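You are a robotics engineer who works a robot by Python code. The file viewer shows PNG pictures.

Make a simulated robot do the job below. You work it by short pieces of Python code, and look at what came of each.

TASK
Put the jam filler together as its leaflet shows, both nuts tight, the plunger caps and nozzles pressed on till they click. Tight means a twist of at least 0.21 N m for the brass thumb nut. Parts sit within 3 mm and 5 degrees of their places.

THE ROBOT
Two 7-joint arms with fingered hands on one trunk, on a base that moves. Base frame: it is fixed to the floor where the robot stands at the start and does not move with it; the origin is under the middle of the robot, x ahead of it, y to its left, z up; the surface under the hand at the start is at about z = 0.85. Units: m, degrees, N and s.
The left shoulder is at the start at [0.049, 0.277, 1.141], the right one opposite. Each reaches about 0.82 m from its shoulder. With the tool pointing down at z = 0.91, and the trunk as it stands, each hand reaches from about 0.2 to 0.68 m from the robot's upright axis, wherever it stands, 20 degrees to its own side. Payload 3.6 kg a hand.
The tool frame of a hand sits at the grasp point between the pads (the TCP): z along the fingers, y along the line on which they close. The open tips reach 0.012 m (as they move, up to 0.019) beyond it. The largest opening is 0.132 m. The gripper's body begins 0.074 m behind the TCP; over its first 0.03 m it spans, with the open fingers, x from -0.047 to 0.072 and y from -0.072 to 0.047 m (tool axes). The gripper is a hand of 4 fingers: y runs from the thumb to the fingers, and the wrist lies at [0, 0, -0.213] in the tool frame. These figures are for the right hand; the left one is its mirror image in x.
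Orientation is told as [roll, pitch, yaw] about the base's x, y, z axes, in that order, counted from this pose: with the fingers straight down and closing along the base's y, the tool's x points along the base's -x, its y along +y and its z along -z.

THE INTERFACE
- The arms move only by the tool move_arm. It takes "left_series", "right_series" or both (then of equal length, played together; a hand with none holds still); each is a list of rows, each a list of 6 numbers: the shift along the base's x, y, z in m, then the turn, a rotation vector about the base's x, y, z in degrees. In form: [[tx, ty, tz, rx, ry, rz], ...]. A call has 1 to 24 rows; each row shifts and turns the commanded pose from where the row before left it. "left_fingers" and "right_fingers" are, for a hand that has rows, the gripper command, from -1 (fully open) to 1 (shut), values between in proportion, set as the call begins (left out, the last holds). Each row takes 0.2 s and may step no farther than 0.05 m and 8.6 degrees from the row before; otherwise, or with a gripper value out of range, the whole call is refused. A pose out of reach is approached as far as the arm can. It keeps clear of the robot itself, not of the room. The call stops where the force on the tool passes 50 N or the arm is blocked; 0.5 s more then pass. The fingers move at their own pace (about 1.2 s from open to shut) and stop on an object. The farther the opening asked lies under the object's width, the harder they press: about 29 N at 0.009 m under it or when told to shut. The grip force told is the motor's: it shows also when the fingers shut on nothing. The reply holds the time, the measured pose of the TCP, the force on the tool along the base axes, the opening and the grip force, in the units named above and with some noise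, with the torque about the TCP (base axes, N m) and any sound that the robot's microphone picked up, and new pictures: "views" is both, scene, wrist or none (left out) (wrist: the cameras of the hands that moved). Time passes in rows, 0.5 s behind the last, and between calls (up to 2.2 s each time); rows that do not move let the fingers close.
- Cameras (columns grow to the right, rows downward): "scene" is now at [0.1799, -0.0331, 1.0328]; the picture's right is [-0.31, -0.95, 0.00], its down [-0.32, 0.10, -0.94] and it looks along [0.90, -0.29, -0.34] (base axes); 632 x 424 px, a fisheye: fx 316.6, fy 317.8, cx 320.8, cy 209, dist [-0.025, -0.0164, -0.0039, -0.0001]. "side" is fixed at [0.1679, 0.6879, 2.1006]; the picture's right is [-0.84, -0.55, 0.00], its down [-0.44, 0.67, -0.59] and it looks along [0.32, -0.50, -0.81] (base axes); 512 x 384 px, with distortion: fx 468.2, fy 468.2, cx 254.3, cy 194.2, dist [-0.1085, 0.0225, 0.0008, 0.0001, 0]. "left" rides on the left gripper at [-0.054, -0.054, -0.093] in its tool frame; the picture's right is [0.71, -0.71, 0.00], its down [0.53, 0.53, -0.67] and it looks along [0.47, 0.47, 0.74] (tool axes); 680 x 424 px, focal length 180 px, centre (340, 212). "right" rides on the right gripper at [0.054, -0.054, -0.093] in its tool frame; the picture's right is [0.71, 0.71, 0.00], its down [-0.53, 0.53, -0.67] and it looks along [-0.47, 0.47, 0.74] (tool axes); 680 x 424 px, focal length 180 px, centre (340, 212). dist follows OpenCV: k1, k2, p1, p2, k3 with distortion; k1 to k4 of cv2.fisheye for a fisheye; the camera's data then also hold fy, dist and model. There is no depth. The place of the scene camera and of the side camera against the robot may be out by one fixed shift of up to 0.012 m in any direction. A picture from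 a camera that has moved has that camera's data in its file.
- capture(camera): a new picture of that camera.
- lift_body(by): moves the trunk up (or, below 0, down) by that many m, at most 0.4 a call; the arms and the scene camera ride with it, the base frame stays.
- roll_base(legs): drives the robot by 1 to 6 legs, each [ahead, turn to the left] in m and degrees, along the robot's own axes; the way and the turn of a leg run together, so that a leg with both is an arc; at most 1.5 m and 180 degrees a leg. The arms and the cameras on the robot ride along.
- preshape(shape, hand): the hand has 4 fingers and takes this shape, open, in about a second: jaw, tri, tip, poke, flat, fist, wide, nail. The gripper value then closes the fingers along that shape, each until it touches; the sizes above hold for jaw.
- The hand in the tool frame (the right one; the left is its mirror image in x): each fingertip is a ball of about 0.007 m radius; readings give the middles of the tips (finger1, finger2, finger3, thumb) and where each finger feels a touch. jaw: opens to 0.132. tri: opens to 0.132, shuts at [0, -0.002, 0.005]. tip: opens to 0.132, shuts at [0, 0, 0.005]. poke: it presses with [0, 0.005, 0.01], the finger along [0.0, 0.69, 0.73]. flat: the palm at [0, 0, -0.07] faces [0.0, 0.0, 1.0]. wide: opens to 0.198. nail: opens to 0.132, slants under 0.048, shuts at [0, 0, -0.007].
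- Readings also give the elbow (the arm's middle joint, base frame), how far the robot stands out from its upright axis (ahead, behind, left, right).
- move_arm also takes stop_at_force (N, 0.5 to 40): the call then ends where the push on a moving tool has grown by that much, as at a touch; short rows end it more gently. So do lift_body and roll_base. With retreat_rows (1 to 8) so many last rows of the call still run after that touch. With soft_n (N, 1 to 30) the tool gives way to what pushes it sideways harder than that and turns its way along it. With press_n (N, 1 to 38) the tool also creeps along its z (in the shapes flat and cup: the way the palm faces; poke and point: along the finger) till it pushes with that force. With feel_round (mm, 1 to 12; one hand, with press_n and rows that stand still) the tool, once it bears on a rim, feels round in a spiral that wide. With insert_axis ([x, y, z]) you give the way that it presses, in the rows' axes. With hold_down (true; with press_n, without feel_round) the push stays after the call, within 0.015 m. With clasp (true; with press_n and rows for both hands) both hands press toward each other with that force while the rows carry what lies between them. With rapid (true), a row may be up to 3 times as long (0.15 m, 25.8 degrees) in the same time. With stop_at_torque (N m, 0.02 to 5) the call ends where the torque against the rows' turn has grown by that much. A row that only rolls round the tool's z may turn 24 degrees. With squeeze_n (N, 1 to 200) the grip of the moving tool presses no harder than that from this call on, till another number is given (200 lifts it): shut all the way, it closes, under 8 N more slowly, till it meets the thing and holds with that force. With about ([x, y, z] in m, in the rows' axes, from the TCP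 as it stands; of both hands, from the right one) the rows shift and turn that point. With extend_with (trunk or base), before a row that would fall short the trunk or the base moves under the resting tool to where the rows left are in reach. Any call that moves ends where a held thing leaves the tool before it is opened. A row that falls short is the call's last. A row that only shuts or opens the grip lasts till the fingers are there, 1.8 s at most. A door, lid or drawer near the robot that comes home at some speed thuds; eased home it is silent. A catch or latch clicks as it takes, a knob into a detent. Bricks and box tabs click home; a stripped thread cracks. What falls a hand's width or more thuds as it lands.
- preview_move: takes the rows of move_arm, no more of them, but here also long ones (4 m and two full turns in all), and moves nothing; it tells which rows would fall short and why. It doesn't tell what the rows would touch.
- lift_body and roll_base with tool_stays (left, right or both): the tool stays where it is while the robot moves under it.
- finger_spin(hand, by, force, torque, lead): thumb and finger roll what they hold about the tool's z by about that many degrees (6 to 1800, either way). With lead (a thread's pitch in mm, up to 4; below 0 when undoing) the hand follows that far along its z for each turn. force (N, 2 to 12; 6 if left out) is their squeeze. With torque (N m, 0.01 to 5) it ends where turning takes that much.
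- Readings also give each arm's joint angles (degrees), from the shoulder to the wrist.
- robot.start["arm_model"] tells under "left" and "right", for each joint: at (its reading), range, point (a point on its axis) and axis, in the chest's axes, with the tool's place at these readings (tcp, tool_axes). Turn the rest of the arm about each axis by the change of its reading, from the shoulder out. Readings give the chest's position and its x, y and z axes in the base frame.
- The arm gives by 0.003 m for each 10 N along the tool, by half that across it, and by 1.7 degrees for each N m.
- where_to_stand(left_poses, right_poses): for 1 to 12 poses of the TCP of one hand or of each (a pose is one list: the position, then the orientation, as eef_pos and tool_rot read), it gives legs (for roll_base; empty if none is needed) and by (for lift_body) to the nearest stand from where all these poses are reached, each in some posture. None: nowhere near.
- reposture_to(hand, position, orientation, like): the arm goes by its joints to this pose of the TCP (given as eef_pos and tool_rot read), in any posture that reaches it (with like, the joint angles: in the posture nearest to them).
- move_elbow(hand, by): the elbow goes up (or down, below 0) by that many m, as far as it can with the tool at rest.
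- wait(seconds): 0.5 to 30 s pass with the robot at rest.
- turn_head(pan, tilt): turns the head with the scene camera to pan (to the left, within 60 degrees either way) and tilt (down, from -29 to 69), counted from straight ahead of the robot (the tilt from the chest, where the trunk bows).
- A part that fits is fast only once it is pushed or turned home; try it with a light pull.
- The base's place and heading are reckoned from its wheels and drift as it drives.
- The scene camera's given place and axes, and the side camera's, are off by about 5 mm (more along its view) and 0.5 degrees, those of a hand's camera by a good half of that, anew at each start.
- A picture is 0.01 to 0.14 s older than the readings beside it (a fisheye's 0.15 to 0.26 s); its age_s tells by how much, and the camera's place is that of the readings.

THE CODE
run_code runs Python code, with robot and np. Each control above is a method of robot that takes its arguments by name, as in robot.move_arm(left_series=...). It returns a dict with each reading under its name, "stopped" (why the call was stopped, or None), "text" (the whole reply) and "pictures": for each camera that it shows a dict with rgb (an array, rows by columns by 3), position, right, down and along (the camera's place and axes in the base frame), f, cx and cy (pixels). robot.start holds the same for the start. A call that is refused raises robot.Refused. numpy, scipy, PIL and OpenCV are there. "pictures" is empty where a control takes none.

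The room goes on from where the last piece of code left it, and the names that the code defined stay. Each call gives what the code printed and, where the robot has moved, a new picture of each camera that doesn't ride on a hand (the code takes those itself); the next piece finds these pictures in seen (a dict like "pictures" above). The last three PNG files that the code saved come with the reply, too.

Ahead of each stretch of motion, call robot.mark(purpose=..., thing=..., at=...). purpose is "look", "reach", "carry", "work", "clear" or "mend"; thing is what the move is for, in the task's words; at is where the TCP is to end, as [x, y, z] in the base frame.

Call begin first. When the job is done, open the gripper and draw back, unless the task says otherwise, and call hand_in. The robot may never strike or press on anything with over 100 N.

Request:
begin()

```text
The code runs in /workdir/runs/start0.
clock: 0.0
left_eef_pos: [0.4329, 0.354, 1.1321]
left_tool_rot: [0.0, -0.1, 0.0]
left_ft_force: [0.6, -0.6, -0.6]
left_moment: [-0.02, -0.01, -0.02]
left_gripper_width: 0.1319
left_grip_force: 0.1
left_shape: jaw
left_fingertips: [[-0.0735, -0.0001, 0.005], [0.0003, 0.0731, 0.0049], [0.0735, -0.0006, 0.0045], [-0.0003, -0.0734, 0.0057]]
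left_joint angles: [86.6, 75.9, -48.6, 96.7, -73.6, 115.2, -44.2]
left_elbow: [0.2336, 0.5202, 1.2167]
right_eef_pos: [0.4058, -0.1026, 1.0665]
right_tool_rot: [0.0, 0.1, 0.0]
right_ft_force: [0.1, 0.4, 0.2]
right_moment: [0.02, 0.02, 0.01]
right_gripper_width: 0.1318
right_grip_force: 0.0
right_shape: jaw
right_fingertips: [[0.0723, 0.001, 0.0051], [0.0003, 0.0721, 0.0052], [-0.0716, 0.0004, 0.0049], [0.0002, -0.0733, 0.0047]]
right_joint angles: [88.9, 39.0, -49.8, 102.7, 98.8, -111.6, -6.1]
right_elbow: [0.3502, -0.3661, 1.1727]
trunk travel left (down, up): [-0.4, 0.276]
robot x, y, heading: [0.0023, -0.0017, -0.1]
stands out: [0.514, 0.26, 0.588, 0.43]
chest position: [0.0082, 0.0002, 1.1232]
chest axes: [[0.9992, 0.0, -0.0389], [0.0, 1.0, 0.0], [0.0389, 0.0, 0.9992]]
head pan, tilt: [-17.9, 19.7]
at 0 s; pictures: scene, side
```

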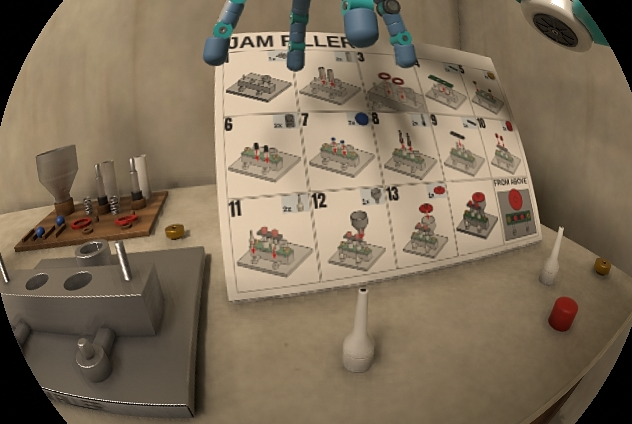

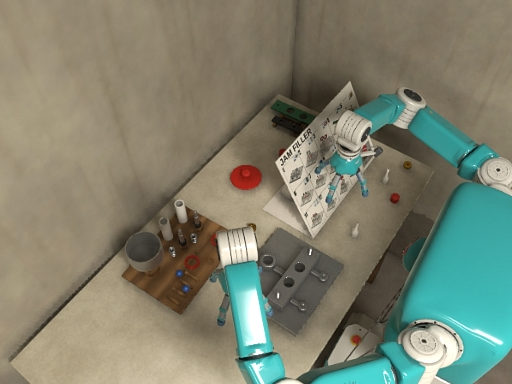

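```python
import numpy as np, cv2
from PIL import Image
print(robot.start.keys())
for k,v in robot.start.items():
    if k not in ('pictures','text'): print(k, v)
def sv(img,name,scale=1,crop=None):
    a=np.asarray(img)
    if crop: a=a[crop[1]:crop[3],crop[0]:crop[2]]
    if scale!=1: a=cv2.resize(a,None,fx=scale,fy=scale,interpolation=cv2.INTER_CUBIC)
    Image.fromarray(a.astype(np.uint8)).save(name)
r=robot.capture(camera='scene'); 
print(r.keys()); p=r['pictures']['scene']; print({k:v for k,v in p.items() if k!='rgb'})
sv(p['rgb'],'a.png',4,(200,20,560,310))
r=robot.capture(camera='right'); pr=r['pictures']['right']; print({k:v for k,v in pr.items() if k!='rgb'}); sv(pr['rgb'],'b.png',2)
r=robot.capture(camera='left'); pl=r['pictures']['left']; sv(pl['rgb'],'c.png',2)
```

```text
dict_keys(['stopped', 'text', 'clock', 'left_eef_pos', 'left_tool_rot', 'left_ft_force', 'left_moment', 'left_gripper_width', 'left_grip_force', 'left_shape', 'left_fingertips', 'left_joint angles', 'left_elbow', 'right_eef_pos', 'right_tool_rot', 'right_ft_force', 'right_moment', 'right_gripper_width', 'right_grip_force', 'right_shape', 'right_fingertips', 'right_joint angles', 'right_elbow', 'trunk travel left (down, up)', 'robot x, y, heading', 'stands out', 'chest position', 'chest axes', 'head pan, tilt', 'pictures', 'arm_model'])
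stopped None
clock 0.0
left_eef_pos [0.4329, 0.354, 1.1321]
left_tool_rot [0.0, -0.1, 0.0]
left_ft_force [0.6, -0.6, -0.6]
left_moment [-0.02, -0.01, -0.02]
left_gripper_width 0.1319
left_grip_force 0.1
left_shape jaw
left_fingertips [[-0.0735, -0.0001, 0.005], [0.0003, 0.0731, 0.0049], [0.0735, -0.0006, 0.0045], [-0.0003, -0.0734, 0.0057]]
left_joint angles [86.6, 75.9, -48.6, 96.7, -73.6, 115.2, -44.2]
left_elbow [0.2336, 0.5202, 1.2167]
right_eef_pos [0.4058, -0.1026, 1.0665]
right_tool_rot [0.0, 0.1, 0.0]
right_ft_force [0.1, 0.4, 0.2]
right_moment [0.02, 0.02, 0.01]
right_gripper_width 0.1318
right_grip_force 0.0
right_shape jaw
right_fingertips [[0.0723, 0.001, 0.0051], [0.0003, 0.0721, 0.0052], [-0.0716, 0.0004, 0.0049], [0.0002, -0.0733, 0.0047]]
right_joint angles [88.9, 39.0, -49.8, 102.7, 98.8, -111.6, -6.1]
right_elbow [0.3502, -0.3661, 1.1727]
trunk travel left (down, up) [-0.4, 0.276]
robot x, y, heading [0.0023, -0.0017, -0.1]
stands out [0.514, 0.26, 0.588, 0.43]
chest position [0.0082, 0.0002, 1.1232]
chest axes [[0.9992, 0.0, -0.0389], [0.0, 1.0, 0.0], [0.0389, 0.0, 0.9992]]
head pan, tilt [-17.9, 19.7]
arm_model {'left': {'at': [86.57, 75.9, -48.57, 96.73, -73.64, 115.22, -44.16], 'range': [[-66.0, 170.0], [-23.0, 147.0], [-147.0, 147.0], [2.0, 144.0], [-164.0, 164.0], [-115.0, 115.0], [-172.0, 172.0]], 'point': [[0.0189, 0.2145, 0.0015], [0.0389, 0.277, 0.0196], [0.0874, 0.3543, 0.0405], [0.2204, 0.5184, 0.1033], [0.2942, 0.4806, 0.1529], [0.4143, 0.3535, 0.2411], [0.4165, 0.3535, 0.1861]], 'axis': [[0.0003, -0.9553, -0.2956], [0.0589, -0.295, 0.9537], [-0.5182, -0.8256, -0.2234], [0.5204, -0.0971, -0.8484], [-0.6133, 0.6488, -0.4505], [0.7167, 0.6968, 0.028], [-0.0391, 0.0001, 0.9992]], 'slides': [False, False, False, False, False, False, False], 'tcp':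 [0.4227, 0.3535, 0.0284], 'tool_axes': [[-0.9992, -0.0002, -0.0391], [-0.0002, 1.0, -0.0001], [0.0391, -0.0001, -0.9992]]}, 'right': {'at': [88.92, 38.99, -49.8, 102.72, 98.78, -111.61, -6.11], 'range': [[-66.0, 170.0], [-23.0, 147.0], [-147.0, 147.0], [2.0, 144.0], [-164.0, 164.0], [-115.0, 115.0], [-172.0, 172.0]], 'point': [[0.0189, -0.2146, 0.0015], [0.039, -0.2768, 0.0203], [0.1258, -0.3105, 0.0291], [0.3372, -0.3639, 0.0613], [0.3732, -0.2833, 0.1008], [0.3896, -0.1023, 0.1736], [0.3918, -0.1023, 0.1187]], 'axis': [[-0.0003, -0.9554, 0.2955], [-0.018, -0.2954, -0.9552], [0.9282, -0.36, 0.0939], [-0.2261, -0.3455, 0.9108], [0.0837, 0.9246, 0.3716], [0.9936, -0.1057, 0.039], [0.0392, -0.0002, -0.9992]], 'slides': [False, False, False, False, False, False, False], 'tcp': [0.3979, -0.1023, -0.0391], 'tool_axes': [[-0.9992, -0.0008, -0.0392], [-0.0007, 1.0, -0.0003], [0.0392, -0.0002, -0.9992]]}}
dict_keys(['stopped', 'text', 'taken', 'pictures'])
{'position': array([ 0.1799, -0.0331,  1.0328]), 'right': array([-3.074e-01, -9.516e-01,  3.000e-04]), 'down': array([-0.3218,  0.1036, -0.9411]), 'along': array([ 0.8955, -0.2894, -0.3381]), 'f': 316.6, 'cx': 320.8, 'cy': 209.0, 'fy': 317.8, 'dist': array([-0.025 , -0.0164, -0.0039, -0.0001]), 'model': 'fisheye', 'age_s': 0.192}
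{'position': array([ 0.3522, -0.156 ,  1.1583]), 'right': array([-7.084e-01,  7.059e-01, -7.000e-04]), 'down': array([0.5255, 0.5279, 0.6671]), 'along': array([ 0.4714,  0.4722, -0.7449]), 'f': 180.5, 'cx': 340.0, 'cy': 212.0, 'age_s': 0.08}
at 0 s; pictures: a.png, b.png, c.png
```

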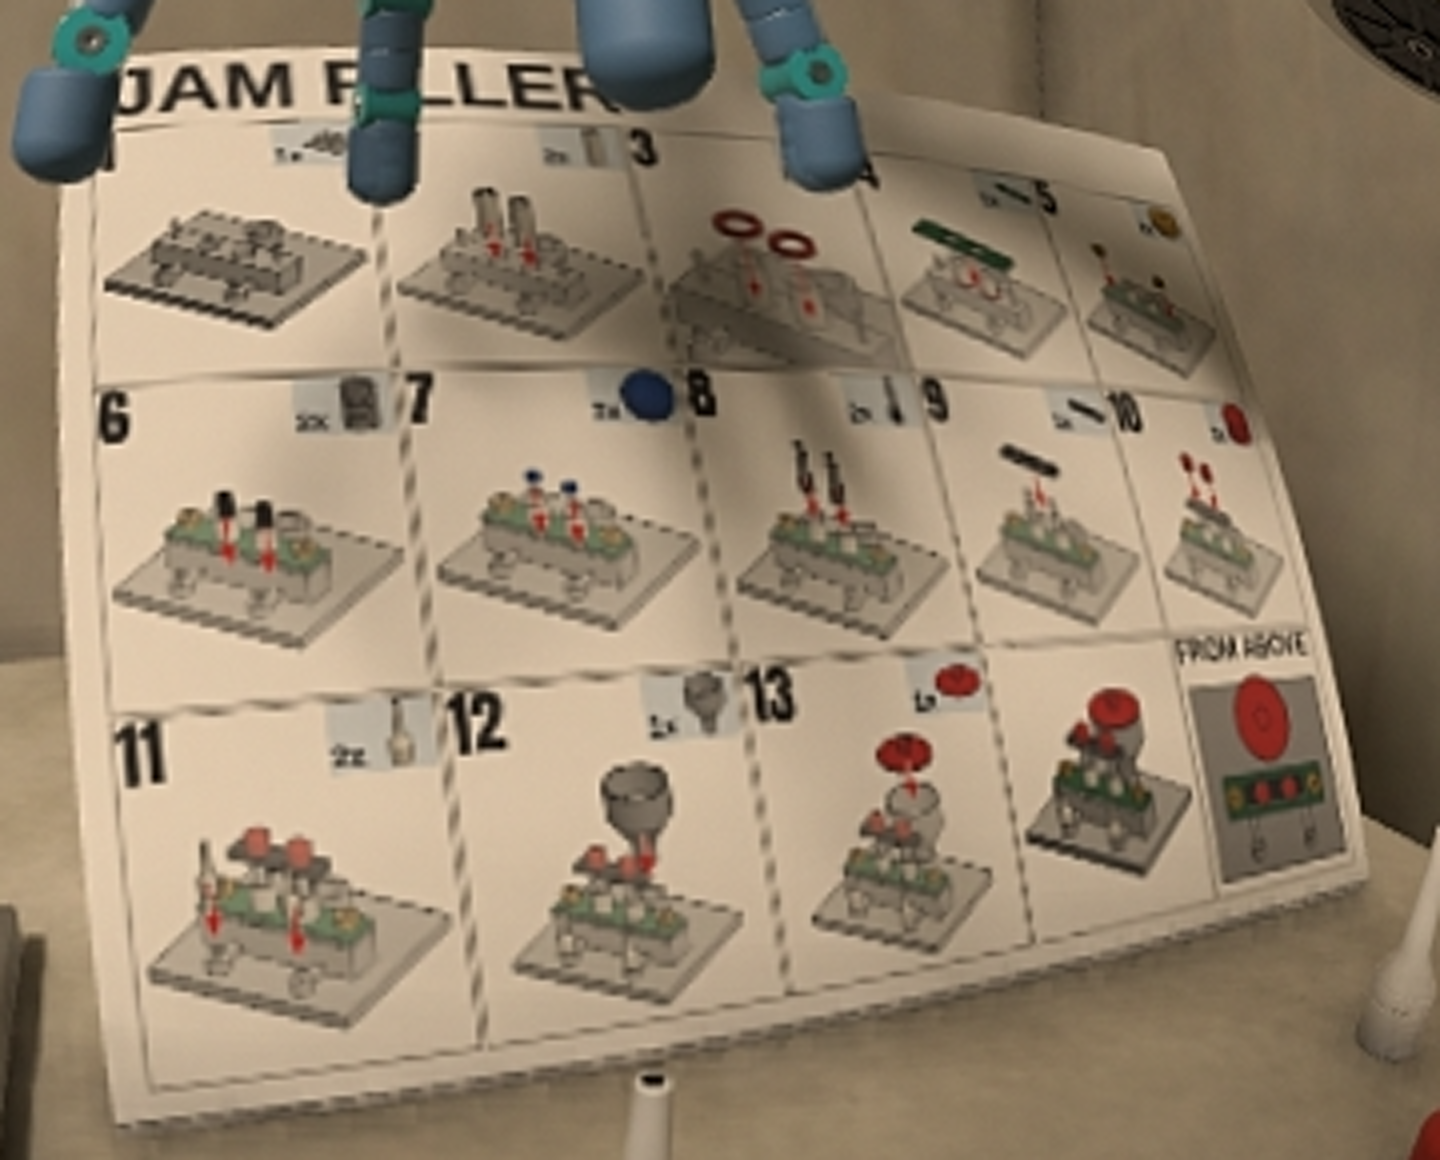

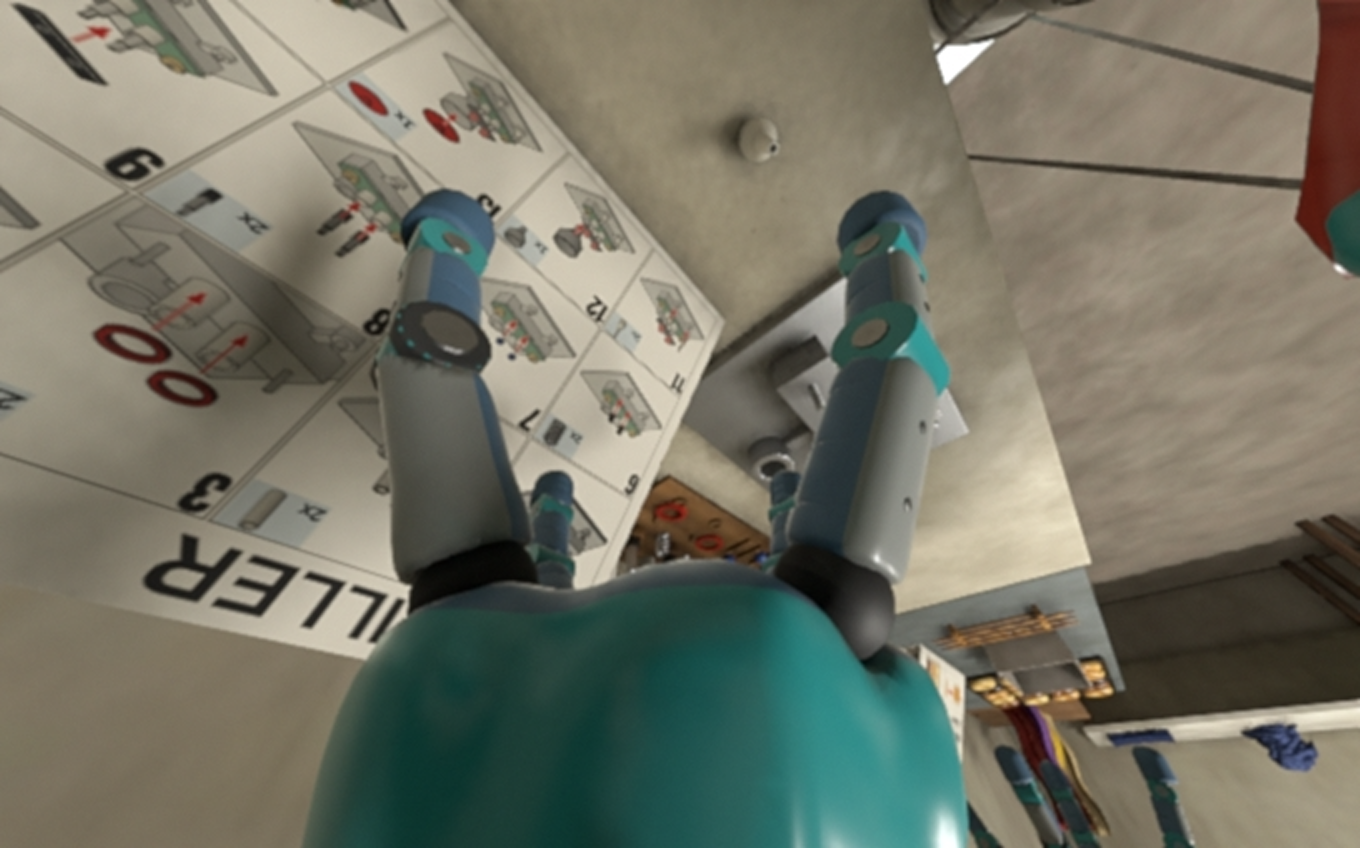

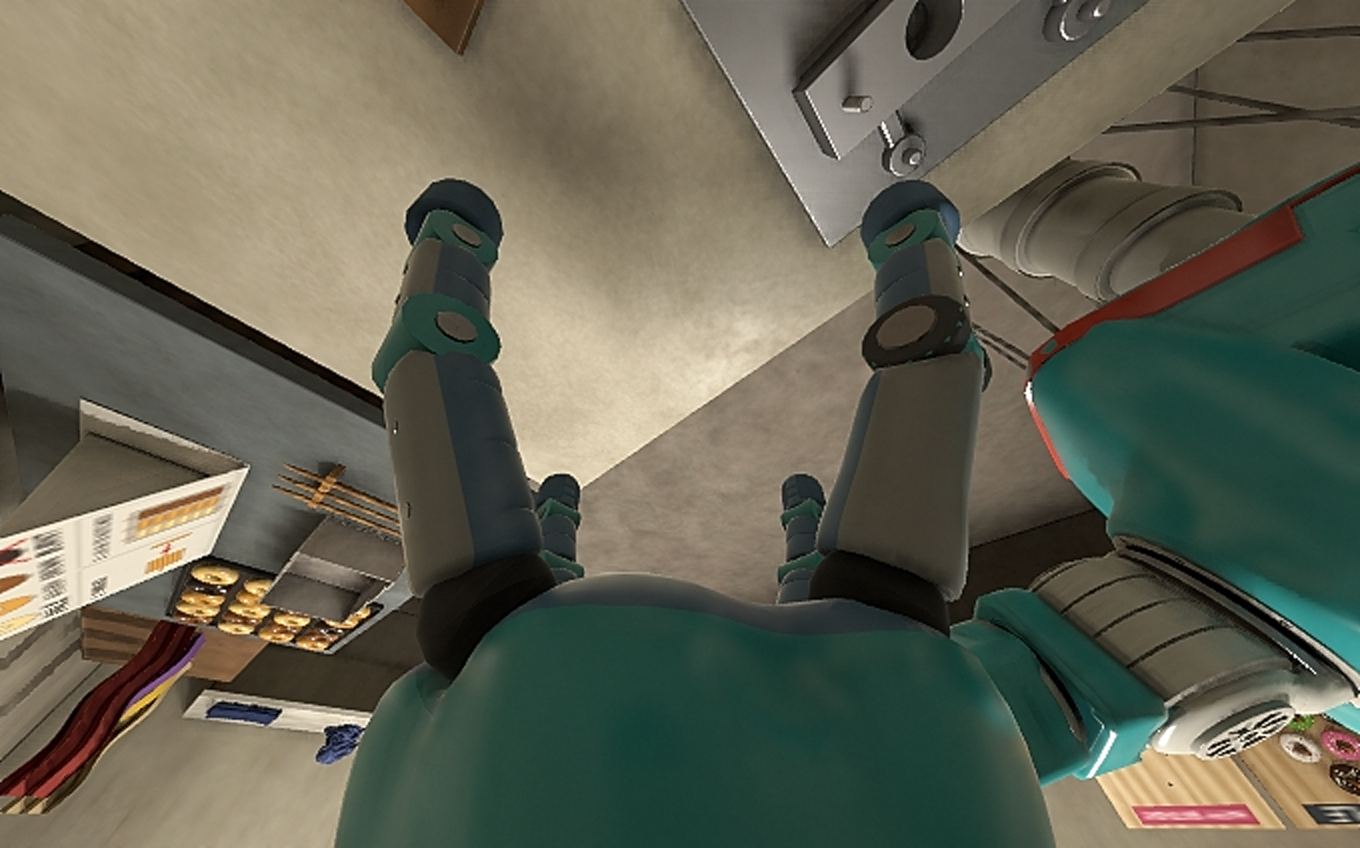

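```python
def cap(cam,n=1):
    acc=None
    for i in range(n):
        p=robot.capture(camera=cam)['pictures'][cam]
        a=p['rgb'].astype(np.float32)
        acc=a if acc is None else acc+a
    p=dict(p); p['rgb']=np.clip(acc/n+0.5,0,255).astype(np.uint8)
    return p
S0=cap('side',6); C0=cap('scene',6); R0=cap('right',4); L0=cap('left',4)
print({k:v for k,v in S0.items() if k!='rgb'})
sv(S0['rgb'],'a.png',6,(110,170,350,345))
sv(S0['rgb'],'b.png',6,(210,70,450,260))
sv(C0['rgb'],'c.png',6,(0,130,230,424))
```

```text
{'position': array([0.1679, 0.6879, 2.1006]), 'right': array([-0.8368, -0.5475,  0.    ]), 'down': array([-0.4413,  0.6745, -0.5918]), 'along': array([ 0.324 , -0.4952, -0.8061]), 'f': 468.2, 'cx': 254.3, 'cy': 194.2, 'fy': 468.2, 'dist': array([-1.085e-01,  2.250e-02,  8.000e-04,  1.000e-04,  0.000e+00]), 'model': 'radial', 'age_s': 0.069}
at 0 s; pictures: a.png, b.png, c.png
```

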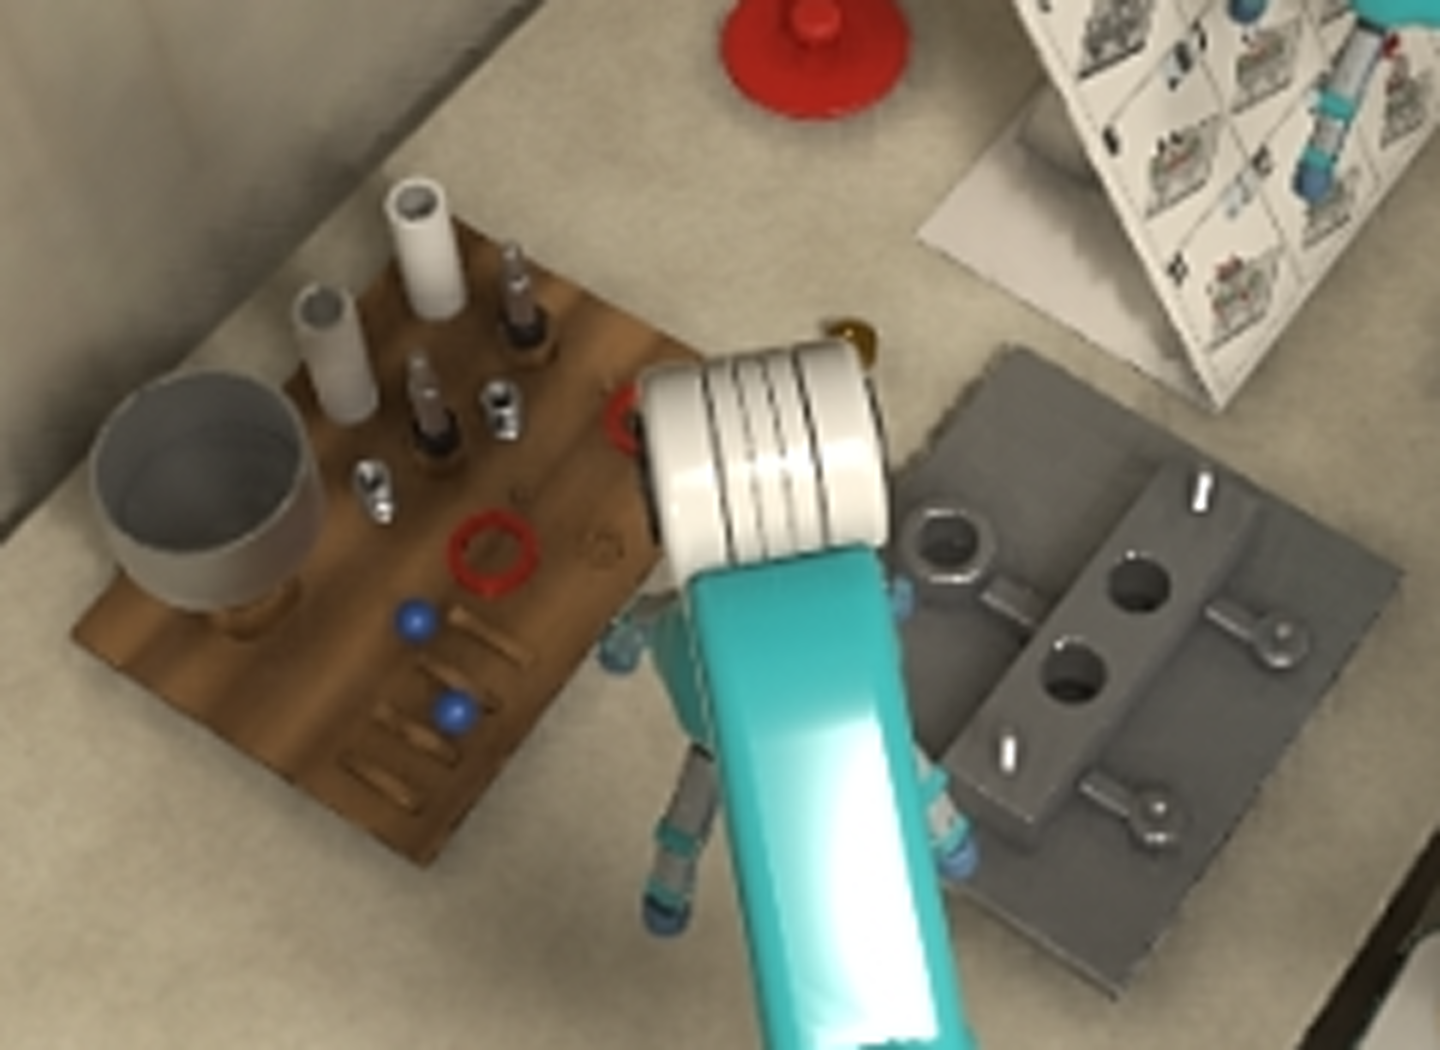

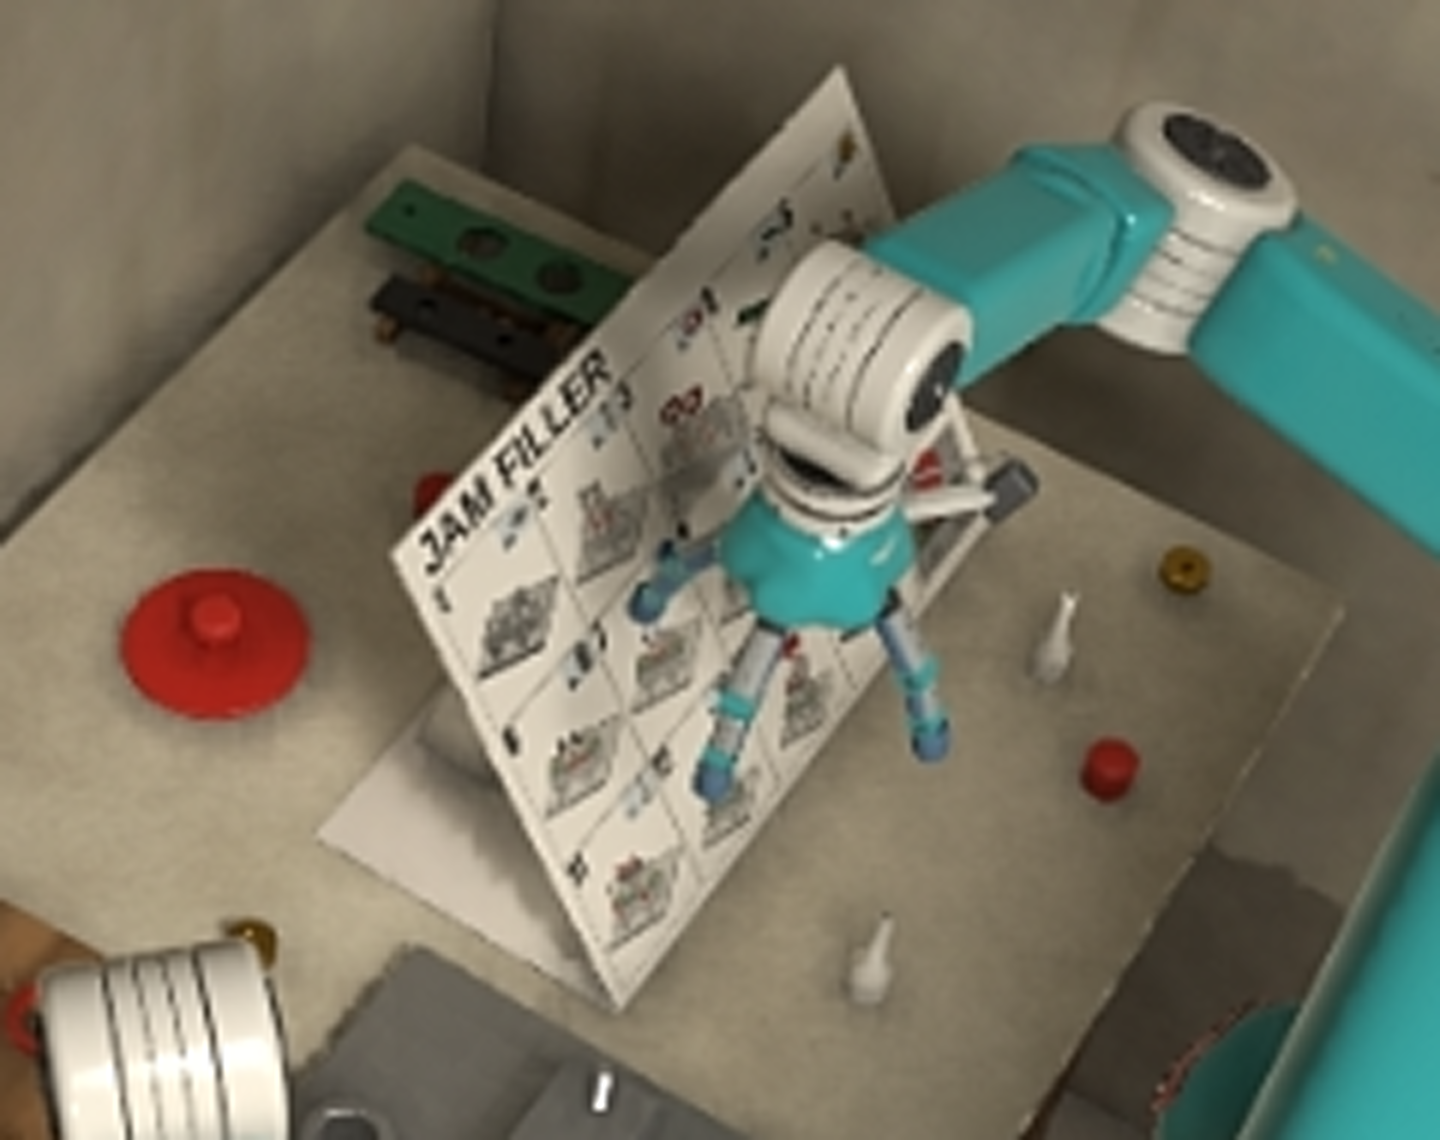

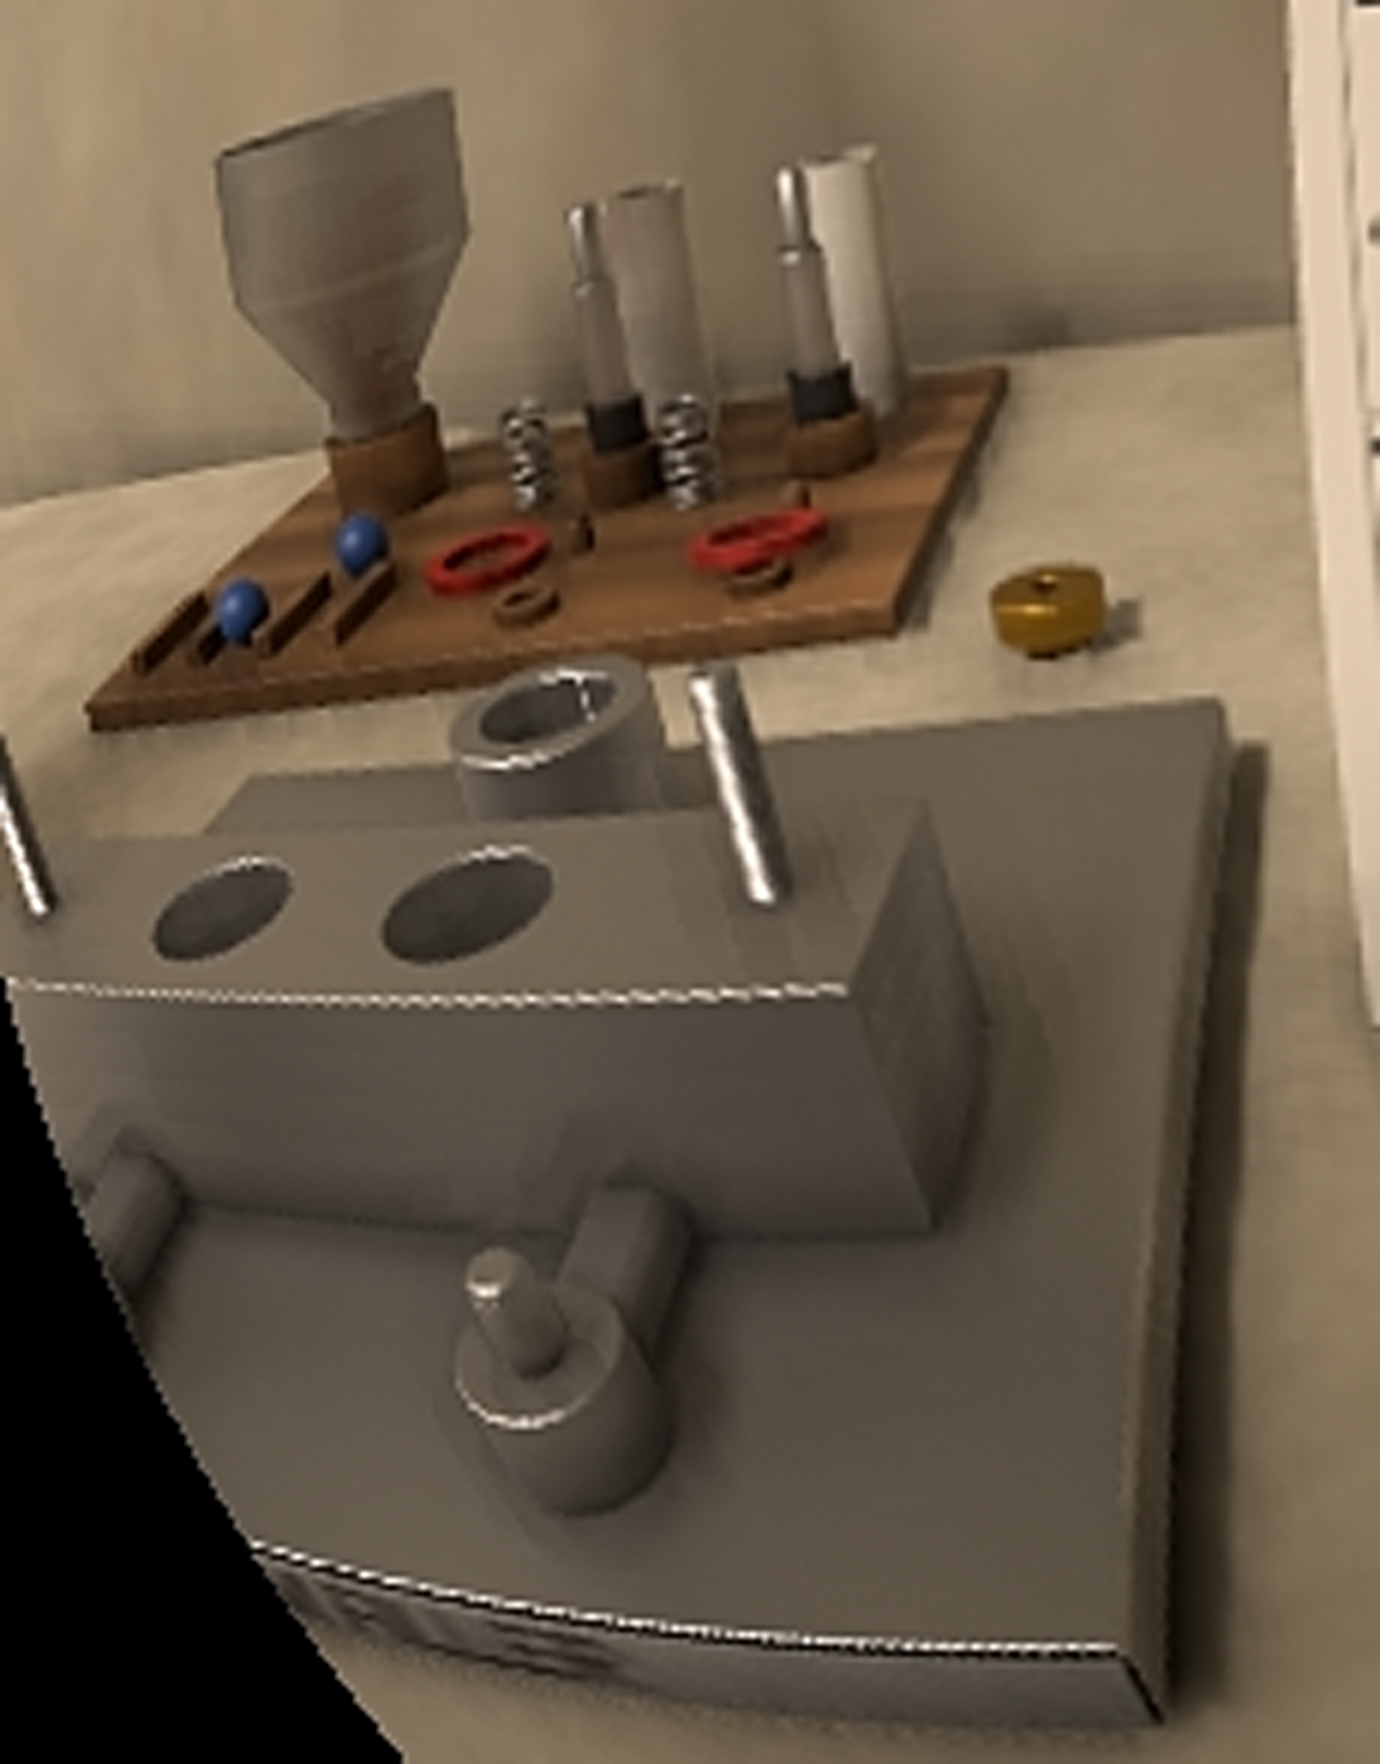

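```python
from scipy.spatial.transform import Rotation as Rot
from scipy.optimize import least_squares
def camR(p):
    R=np.array([p['right'],p['down'],p['along']],float)
    u,s,vt=np.linalg.svd(R); return u@vt
def proj(p,X):
    X=np.atleast_2d(np.asarray(X,float)); c=(X-p['position'])@camR(p).T
    f=p['f']; fy=p.get('fy',f); m=p.get('model')
    if m=='fisheye':
        r=np.hypot(c[:,0],c[:,1]); th=np.arctan2(r,c[:,2]); k=p['dist']
        td=th*(1+k[0]*th**2+k[1]*th**4+k[2]*th**6+k[3]*th**8)
        s=td/np.maximum(r,1e-12); x=c[:,0]*s; y=c[:,1]*s
    else:
        x=c[:,0]/c[:,2]; y=c[:,1]/c[:,2]
        if m=='radial':
            k1,k2,p1,p2,k3=p['dist']; r2=x*x+y*y; d=1+k1*r2+k2*r2**2+k3*r2**3
            x,y=x*d+2*p1*x*y+p2*(r2+2*x*x), y*d+p1*(r2+2*y*y)+2*p2*x*y
    return np.stack([f*x+p['cx'],fy*y+p['cy']],1)
def ray(p,uv):
    u,v=uv; f=p['f']; fy=p.get('fy',f); m=p.get('model')
    x=(u-p['cx'])/f; y=(v-p['cy'])/fy
    if m=='fisheye':
        td=np.hypot(x,y); th=td; k=p['dist']
        for i in range(30): th=td/(1+k[0]*th**2+k[1]*th**4+k[2]*th**6+k[3]*th**8)
        s=np.sin(th)/max(td,1e-12); c=np.array([x*s,y*s,np.cos(th)])
    else:
        if m=='radial':
            k1,k2,p1,p2,k3=p['dist']; x0,y0=x,y
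            for i in range(30):
                r2=x*x+y*y; d=1+k1*r2+k2*r2**2+k3*r2**3
                x=(x0-2*p1*x*y-p2*(r2+2*x*x))/d; y=(y0-p1*(r2+2*y*y)-2*p2*x*y)/d
        c=np.array([x,y,1.]); c/=np.linalg.norm(c)
    return camR(p).T@c
def onz(p,uv,z):
    d=ray(p,uv); o=np.asarray(p['position']); return o+d*(z-o[2])/d[2]
def tri(*obs):
    A=np.zeros((3,3)); b=np.zeros(3); L=[]
    for p,uv in obs:
        d=ray(p,uv); o=np.asarray(p['position']); M=np.eye(3)-np.outer(d,d); A+=M; b+=M@o; L.append((M,o))
    X=np.linalg.solve(A,b); return X,[round(float(np.linalg.norm(M@(X-o))),4) for M,o in L]
def uc(x,y,s,x0,y0): return ((x+0.5)/s-0.5+x0,(y+0.5)/s-0.5+y0)
np.set_printoptions(precision=4,suppress=True,linewidth=150)
sa=lambda x,y: uc(x,y,6,110,170); sb=lambda x,y: uc(x,y,6,210,70); sc=lambda x,y: uc(x,y,6,0,130)
pts={'holeL':(sa(1073,672),sc(222,910)),'holeR':(sa(1139,583),sc(467,905)),'studRtop':(sa(1205,475),sc(712,675)),'socket':(sa(945,543),sc(548,708)),
'pinR':(sa(1287,630),sc(497,1272)),'baseNR':(sa(1403,570),sc(1120,1648)),'baseFR':(sa(1010,343),sc(1220,700)),'ball1':(sa(417,621),sc(361,543)),'ball2':(sa(455,712),sc(241,608)),
'ring1':(sa(492,552),sc(488,558)),'barrel1':(sa(322,305),sc(642,190)),'barrel2':(sa(417,200),sc(838,155)),'pl1':(sa(418,358),sc(582,208)),'pl2':(sa(513,248),sc(790,170)),
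'spr1':(sa(371,474),sc(523,410)),'spr2':(sa(498,395),sc(683,405)),'hopper':(sa(200,468),sc(335,122)),'trayNL':(sa(428,860),sc(88,705)),'trayFR':(sa(455,215),sc(1005,368)),'nut1':(sa(852,338),sc(1047,582))}
for k,(a,b) in pts.items(): print(k,*tri((S0,a),(C0,b)))
for k,(a,b) in {'noz1tip':(sb(886,918),(363,290)),'noz2tip':(sb(1068,598),(562,227)),'cap1':(sb(1112,760),(566,302)),'nut2':(sb(1186,567),(603,261)),'leafBL':(sb(620,1008),(229,301)),'leafTL':(sb(390,552),(216,35)),'leafTR':(sb(839,66),(491,57))}.items(): print(k,*tri((S0,a),(C0,b)))
for k,(a,z) in {'lid':(sb(215,645),0.86),'cap2':(sb(437,490),0.87),'greenH1':(sb(482,243),0.875),'greenH2':(sb(561,276),0.875),'greenS':(sb(410,210),0.875),'yokeH1':(sb(427,305),0.875),'yokeH2':(sb(506,340),0.875),'tablecornerFR':(sb(412,145),0.85),'tableNR':(sb(1345,605),0.85),'tableFL':((11,362),0.85),'leaffoot':(sb(318,835),0.85)}.items(): print(k,onz(S0,a,z))
sv(C0['rgb'],'a.png',4,(330,200,632,424))
```

```text
holeL [0.3994 0.1599 0.9128] [0.0022, 0.0022]
holeR [0.3964 0.1046 0.9142] [0.0028, 0.0028]
studRtop [0.3937 0.0531 0.9449] [0.002, 0.002]
socket [0.4886 0.1301 0.9019] [0.0018, 0.0018]
pinR [0.3288 0.0811 0.9039] [0.0006, 0.0006]
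baseNR [0.2984 0.0101 0.8784] [0.0025, 0.0025]
baseFR [0.5309 0.0002 0.8711] [0.0027, 0.0027]
ball1 [0.6866 0.2936 0.8755] [0.0013, 0.0013]
ball2 [0.6418 0.3211 0.8751] [0.0012, 0.0012]
ring1 [0.682  0.2413 0.8677] [0.0018, 0.0018]
barrel1 [0.7998 0.2109 0.9503] [0.0032, 0.0032]
barrel2 [0.7999 0.1361 0.9517] [0.0026, 0.0026]
pl1 [0.7392 0.2102 0.9556] [0.0023, 0.0023]
pl2 [0.7389 0.1355 0.9574] [0.0026, 0.0026]
spr1 [0.7476 0.2496 0.8936] [0.002, 0.002]
spr2 [0.723  0.1788 0.8941] [0.0016, 0.0016]
hopper [0.7677 0.3252 0.9942] [0.0, 0.0]
trayNL [0.6114 0.3832 0.8621] [0.0009, 0.0009]
trayFR [0.8235 0.0911 0.8673] [0.0019, 0.0019]
nut1 [0.5995 0.0442 0.8741] [0.0031, 0.0031]
noz1tip [ 0.324  -0.11    0.9253] [0.004, 0.004]
noz2tip [ 0.331  -0.3585  0.9245] [0.0, 0.0]
cap1 [ 0.2724 -0.3054  0.8792] [0.0016, 0.0016]
nut2 [ 0.2899 -0.462   0.875 ] [0.0006, 0.0006]
leafBL [ 0.421  -0.0264  0.8661] [0.0042, 0.0042]
leafTL [ 0.5746 -0.0309  1.1228] [0.0039, 0.0039]
leafTR [ 0.5512 -0.4507  1.1278] [0.0002, 0.0002]
lid [ 0.731  -0.1179  0.86  ]
cap2 [ 0.6823 -0.2782  0.87  ]
greenH1 [ 0.7633 -0.4668  0.875 ]
greenH2 [ 0.7074 -0.4684  0.875 ]
greenS [ 0.8167 -0.4676  0.875 ]
yokeH1 [ 0.7637 -0.4008  0.875 ]
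yokeH2 [ 0.708  -0.4016  0.875 ]
tablecornerFR [ 0.8614 -0.5453  0.85  ]
tableNR [ 0.2015 -0.5111  0.85  ]
tableFL [0.9143 0.7538 0.85  ]
leaffoot [ 0.6161 -0.0462  0.85  ]
at 0 s; pictures: a.png
```

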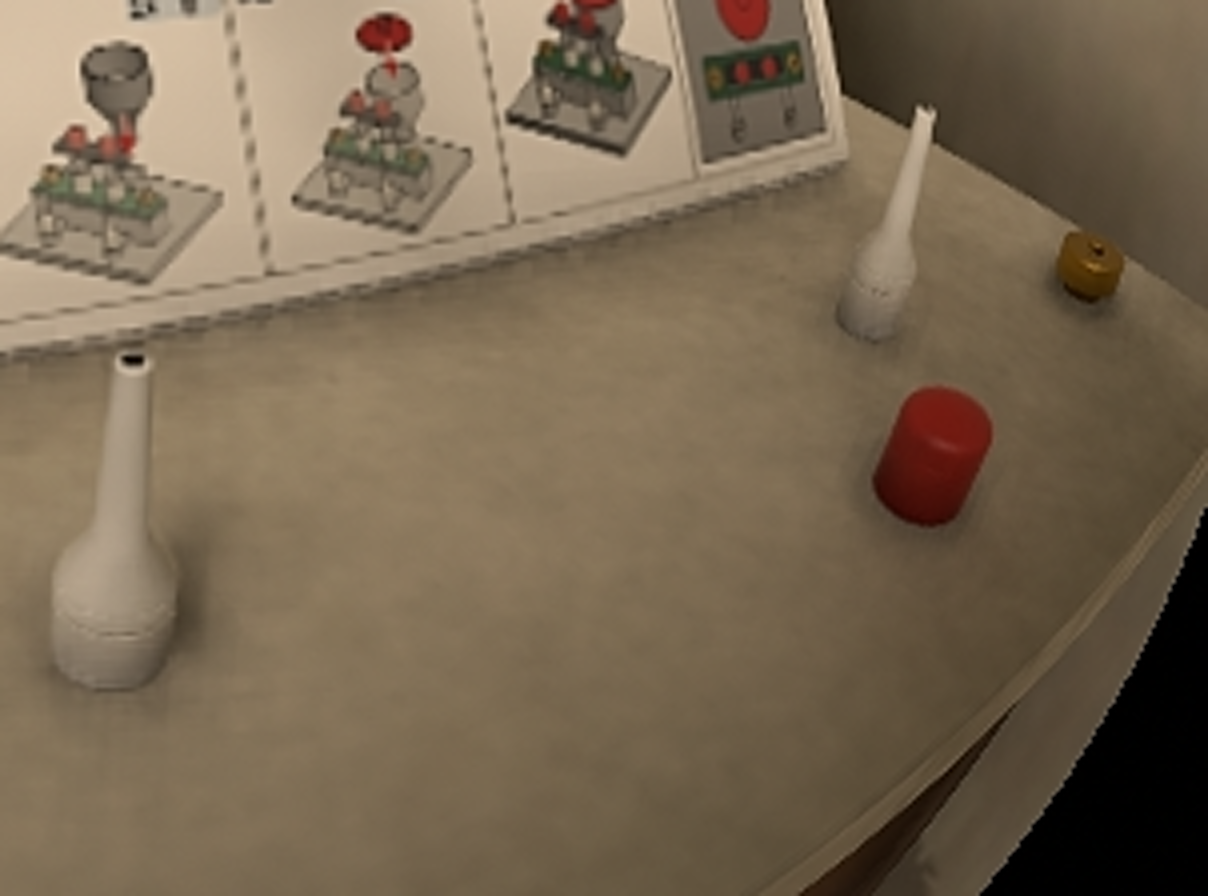

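```python
def rect(p,O,U,V,w,h):
    uu,vv=np.meshgrid(np.linspace(0,1,w),np.linspace(0,1,h))
    X=O+uu.reshape(-1,1)*U+vv.reshape(-1,1)*V
    q=proj(p,X).astype(np.float32)
    return cv2.remap(p['rgb'],q[:,0].reshape(h,w),q[:,1].reshape(h,w),cv2.INTER_CUBIC)
TL=np.array([0.5746,-0.0309,1.1228]);TR=np.array([0.5512,-0.4507,1.1278]);BL=np.array([0.421,-0.0264,0.8661])
sv(rect(C0,TL,TR-TL,BL-TL,1680,1200),'a.png')
sv(rect(R0,TL,TR-TL,BL-TL,1680,1200),'b.png')
print(onz(S0,(355,340),0.3),onz(S0,(355,340),0.4),onz(S0,(415,255),0.6))
for uv in [(433,172),(400,222),(370,275),(340,328),(312,372)]: print(onz(S0,uv,0.85))
for name,kw in {'barrels':dict(left_poses=[[0.80,0.21,0.94,0,0,0],[0.80,0.136,0.94,0,0,0],[0.40,0.16,0.95,0,0,0],[0.40,0.105,1.03,0,0,0]]),
 'plate':dict(right_poses=[[0.735,-0.467,0.875,0,0,0],[0.735,-0.467,1.2,0,0,0]]),
 'work':dict(right_poses=[[0.40,0.13,0.93,0,0,0],[0.29,-0.46,0.87,0,0,0]]),
 'lid':dict(right_poses=[[0.731,-0.118,0.885,0,0,0]]),'lidL':dict(left_poses=[[0.731,-0.118,0.885,0,0,0]])}.items():
    try:
        r=robot.where_to_stand(**kw); print(name,r.get('text'))
    except Exception as e: print(name,e)
r=robot.preview_move(left_series=[[0.367,-0.144,-0.19,0,0,0]]); print(r['text'])
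```

```text
[ 0.1712 -0.0402  0.3   ] [0.1711 0.0002 0.4   ] [ 0.1247 -0.3256  0.6   ]
[ 0.2013 -0.5027  0.85  ]
[ 0.2189 -0.2439  0.85  ]
[ 0.2207 -0.0196  0.85  ]
[0.2209 0.1739 0.85  ]
[0.2269 0.3211 0.85  ]
barrels legs: [[0.0, 63.4], [0.3354, 0.0], [0.0, -123.4]]
by: 0.0
plate legs: [[0.0, -45.0], [0.2121, 0.0], [0.0, 75.0]]
by: 0.0
work legs: [[0.0, -90.0], [-0.075, 0.0], [0.0, 90.0]]
by: 0.0
lid legs: [[0.15, 0.0], [0.0, 15.0]]
by: 0.0
lidL legs: [[0.0, -26.6], [0.1677, 0.0], [0.0, -3.4]]
by: 0.0
left hand would fall short: row 1 (row 1: the arm is stretched; short by 0.183 m and 0.0 degrees; no clear posture reaches the last pose from here; it does with the base 0.2 m ahead and 0.0 to the left; with extend_with the robot looks for a place from which the rows are in reach)
left fingertips at the last pose, as now bent (base frame): [[0.872, 0.21, 0.939], [0.799, 0.283, 0.939], [0.726, 0.21, 0.939], [0.8, 0.137, 0.939]]
at 0 s; pictures: scene, side, a.png, b.png
```

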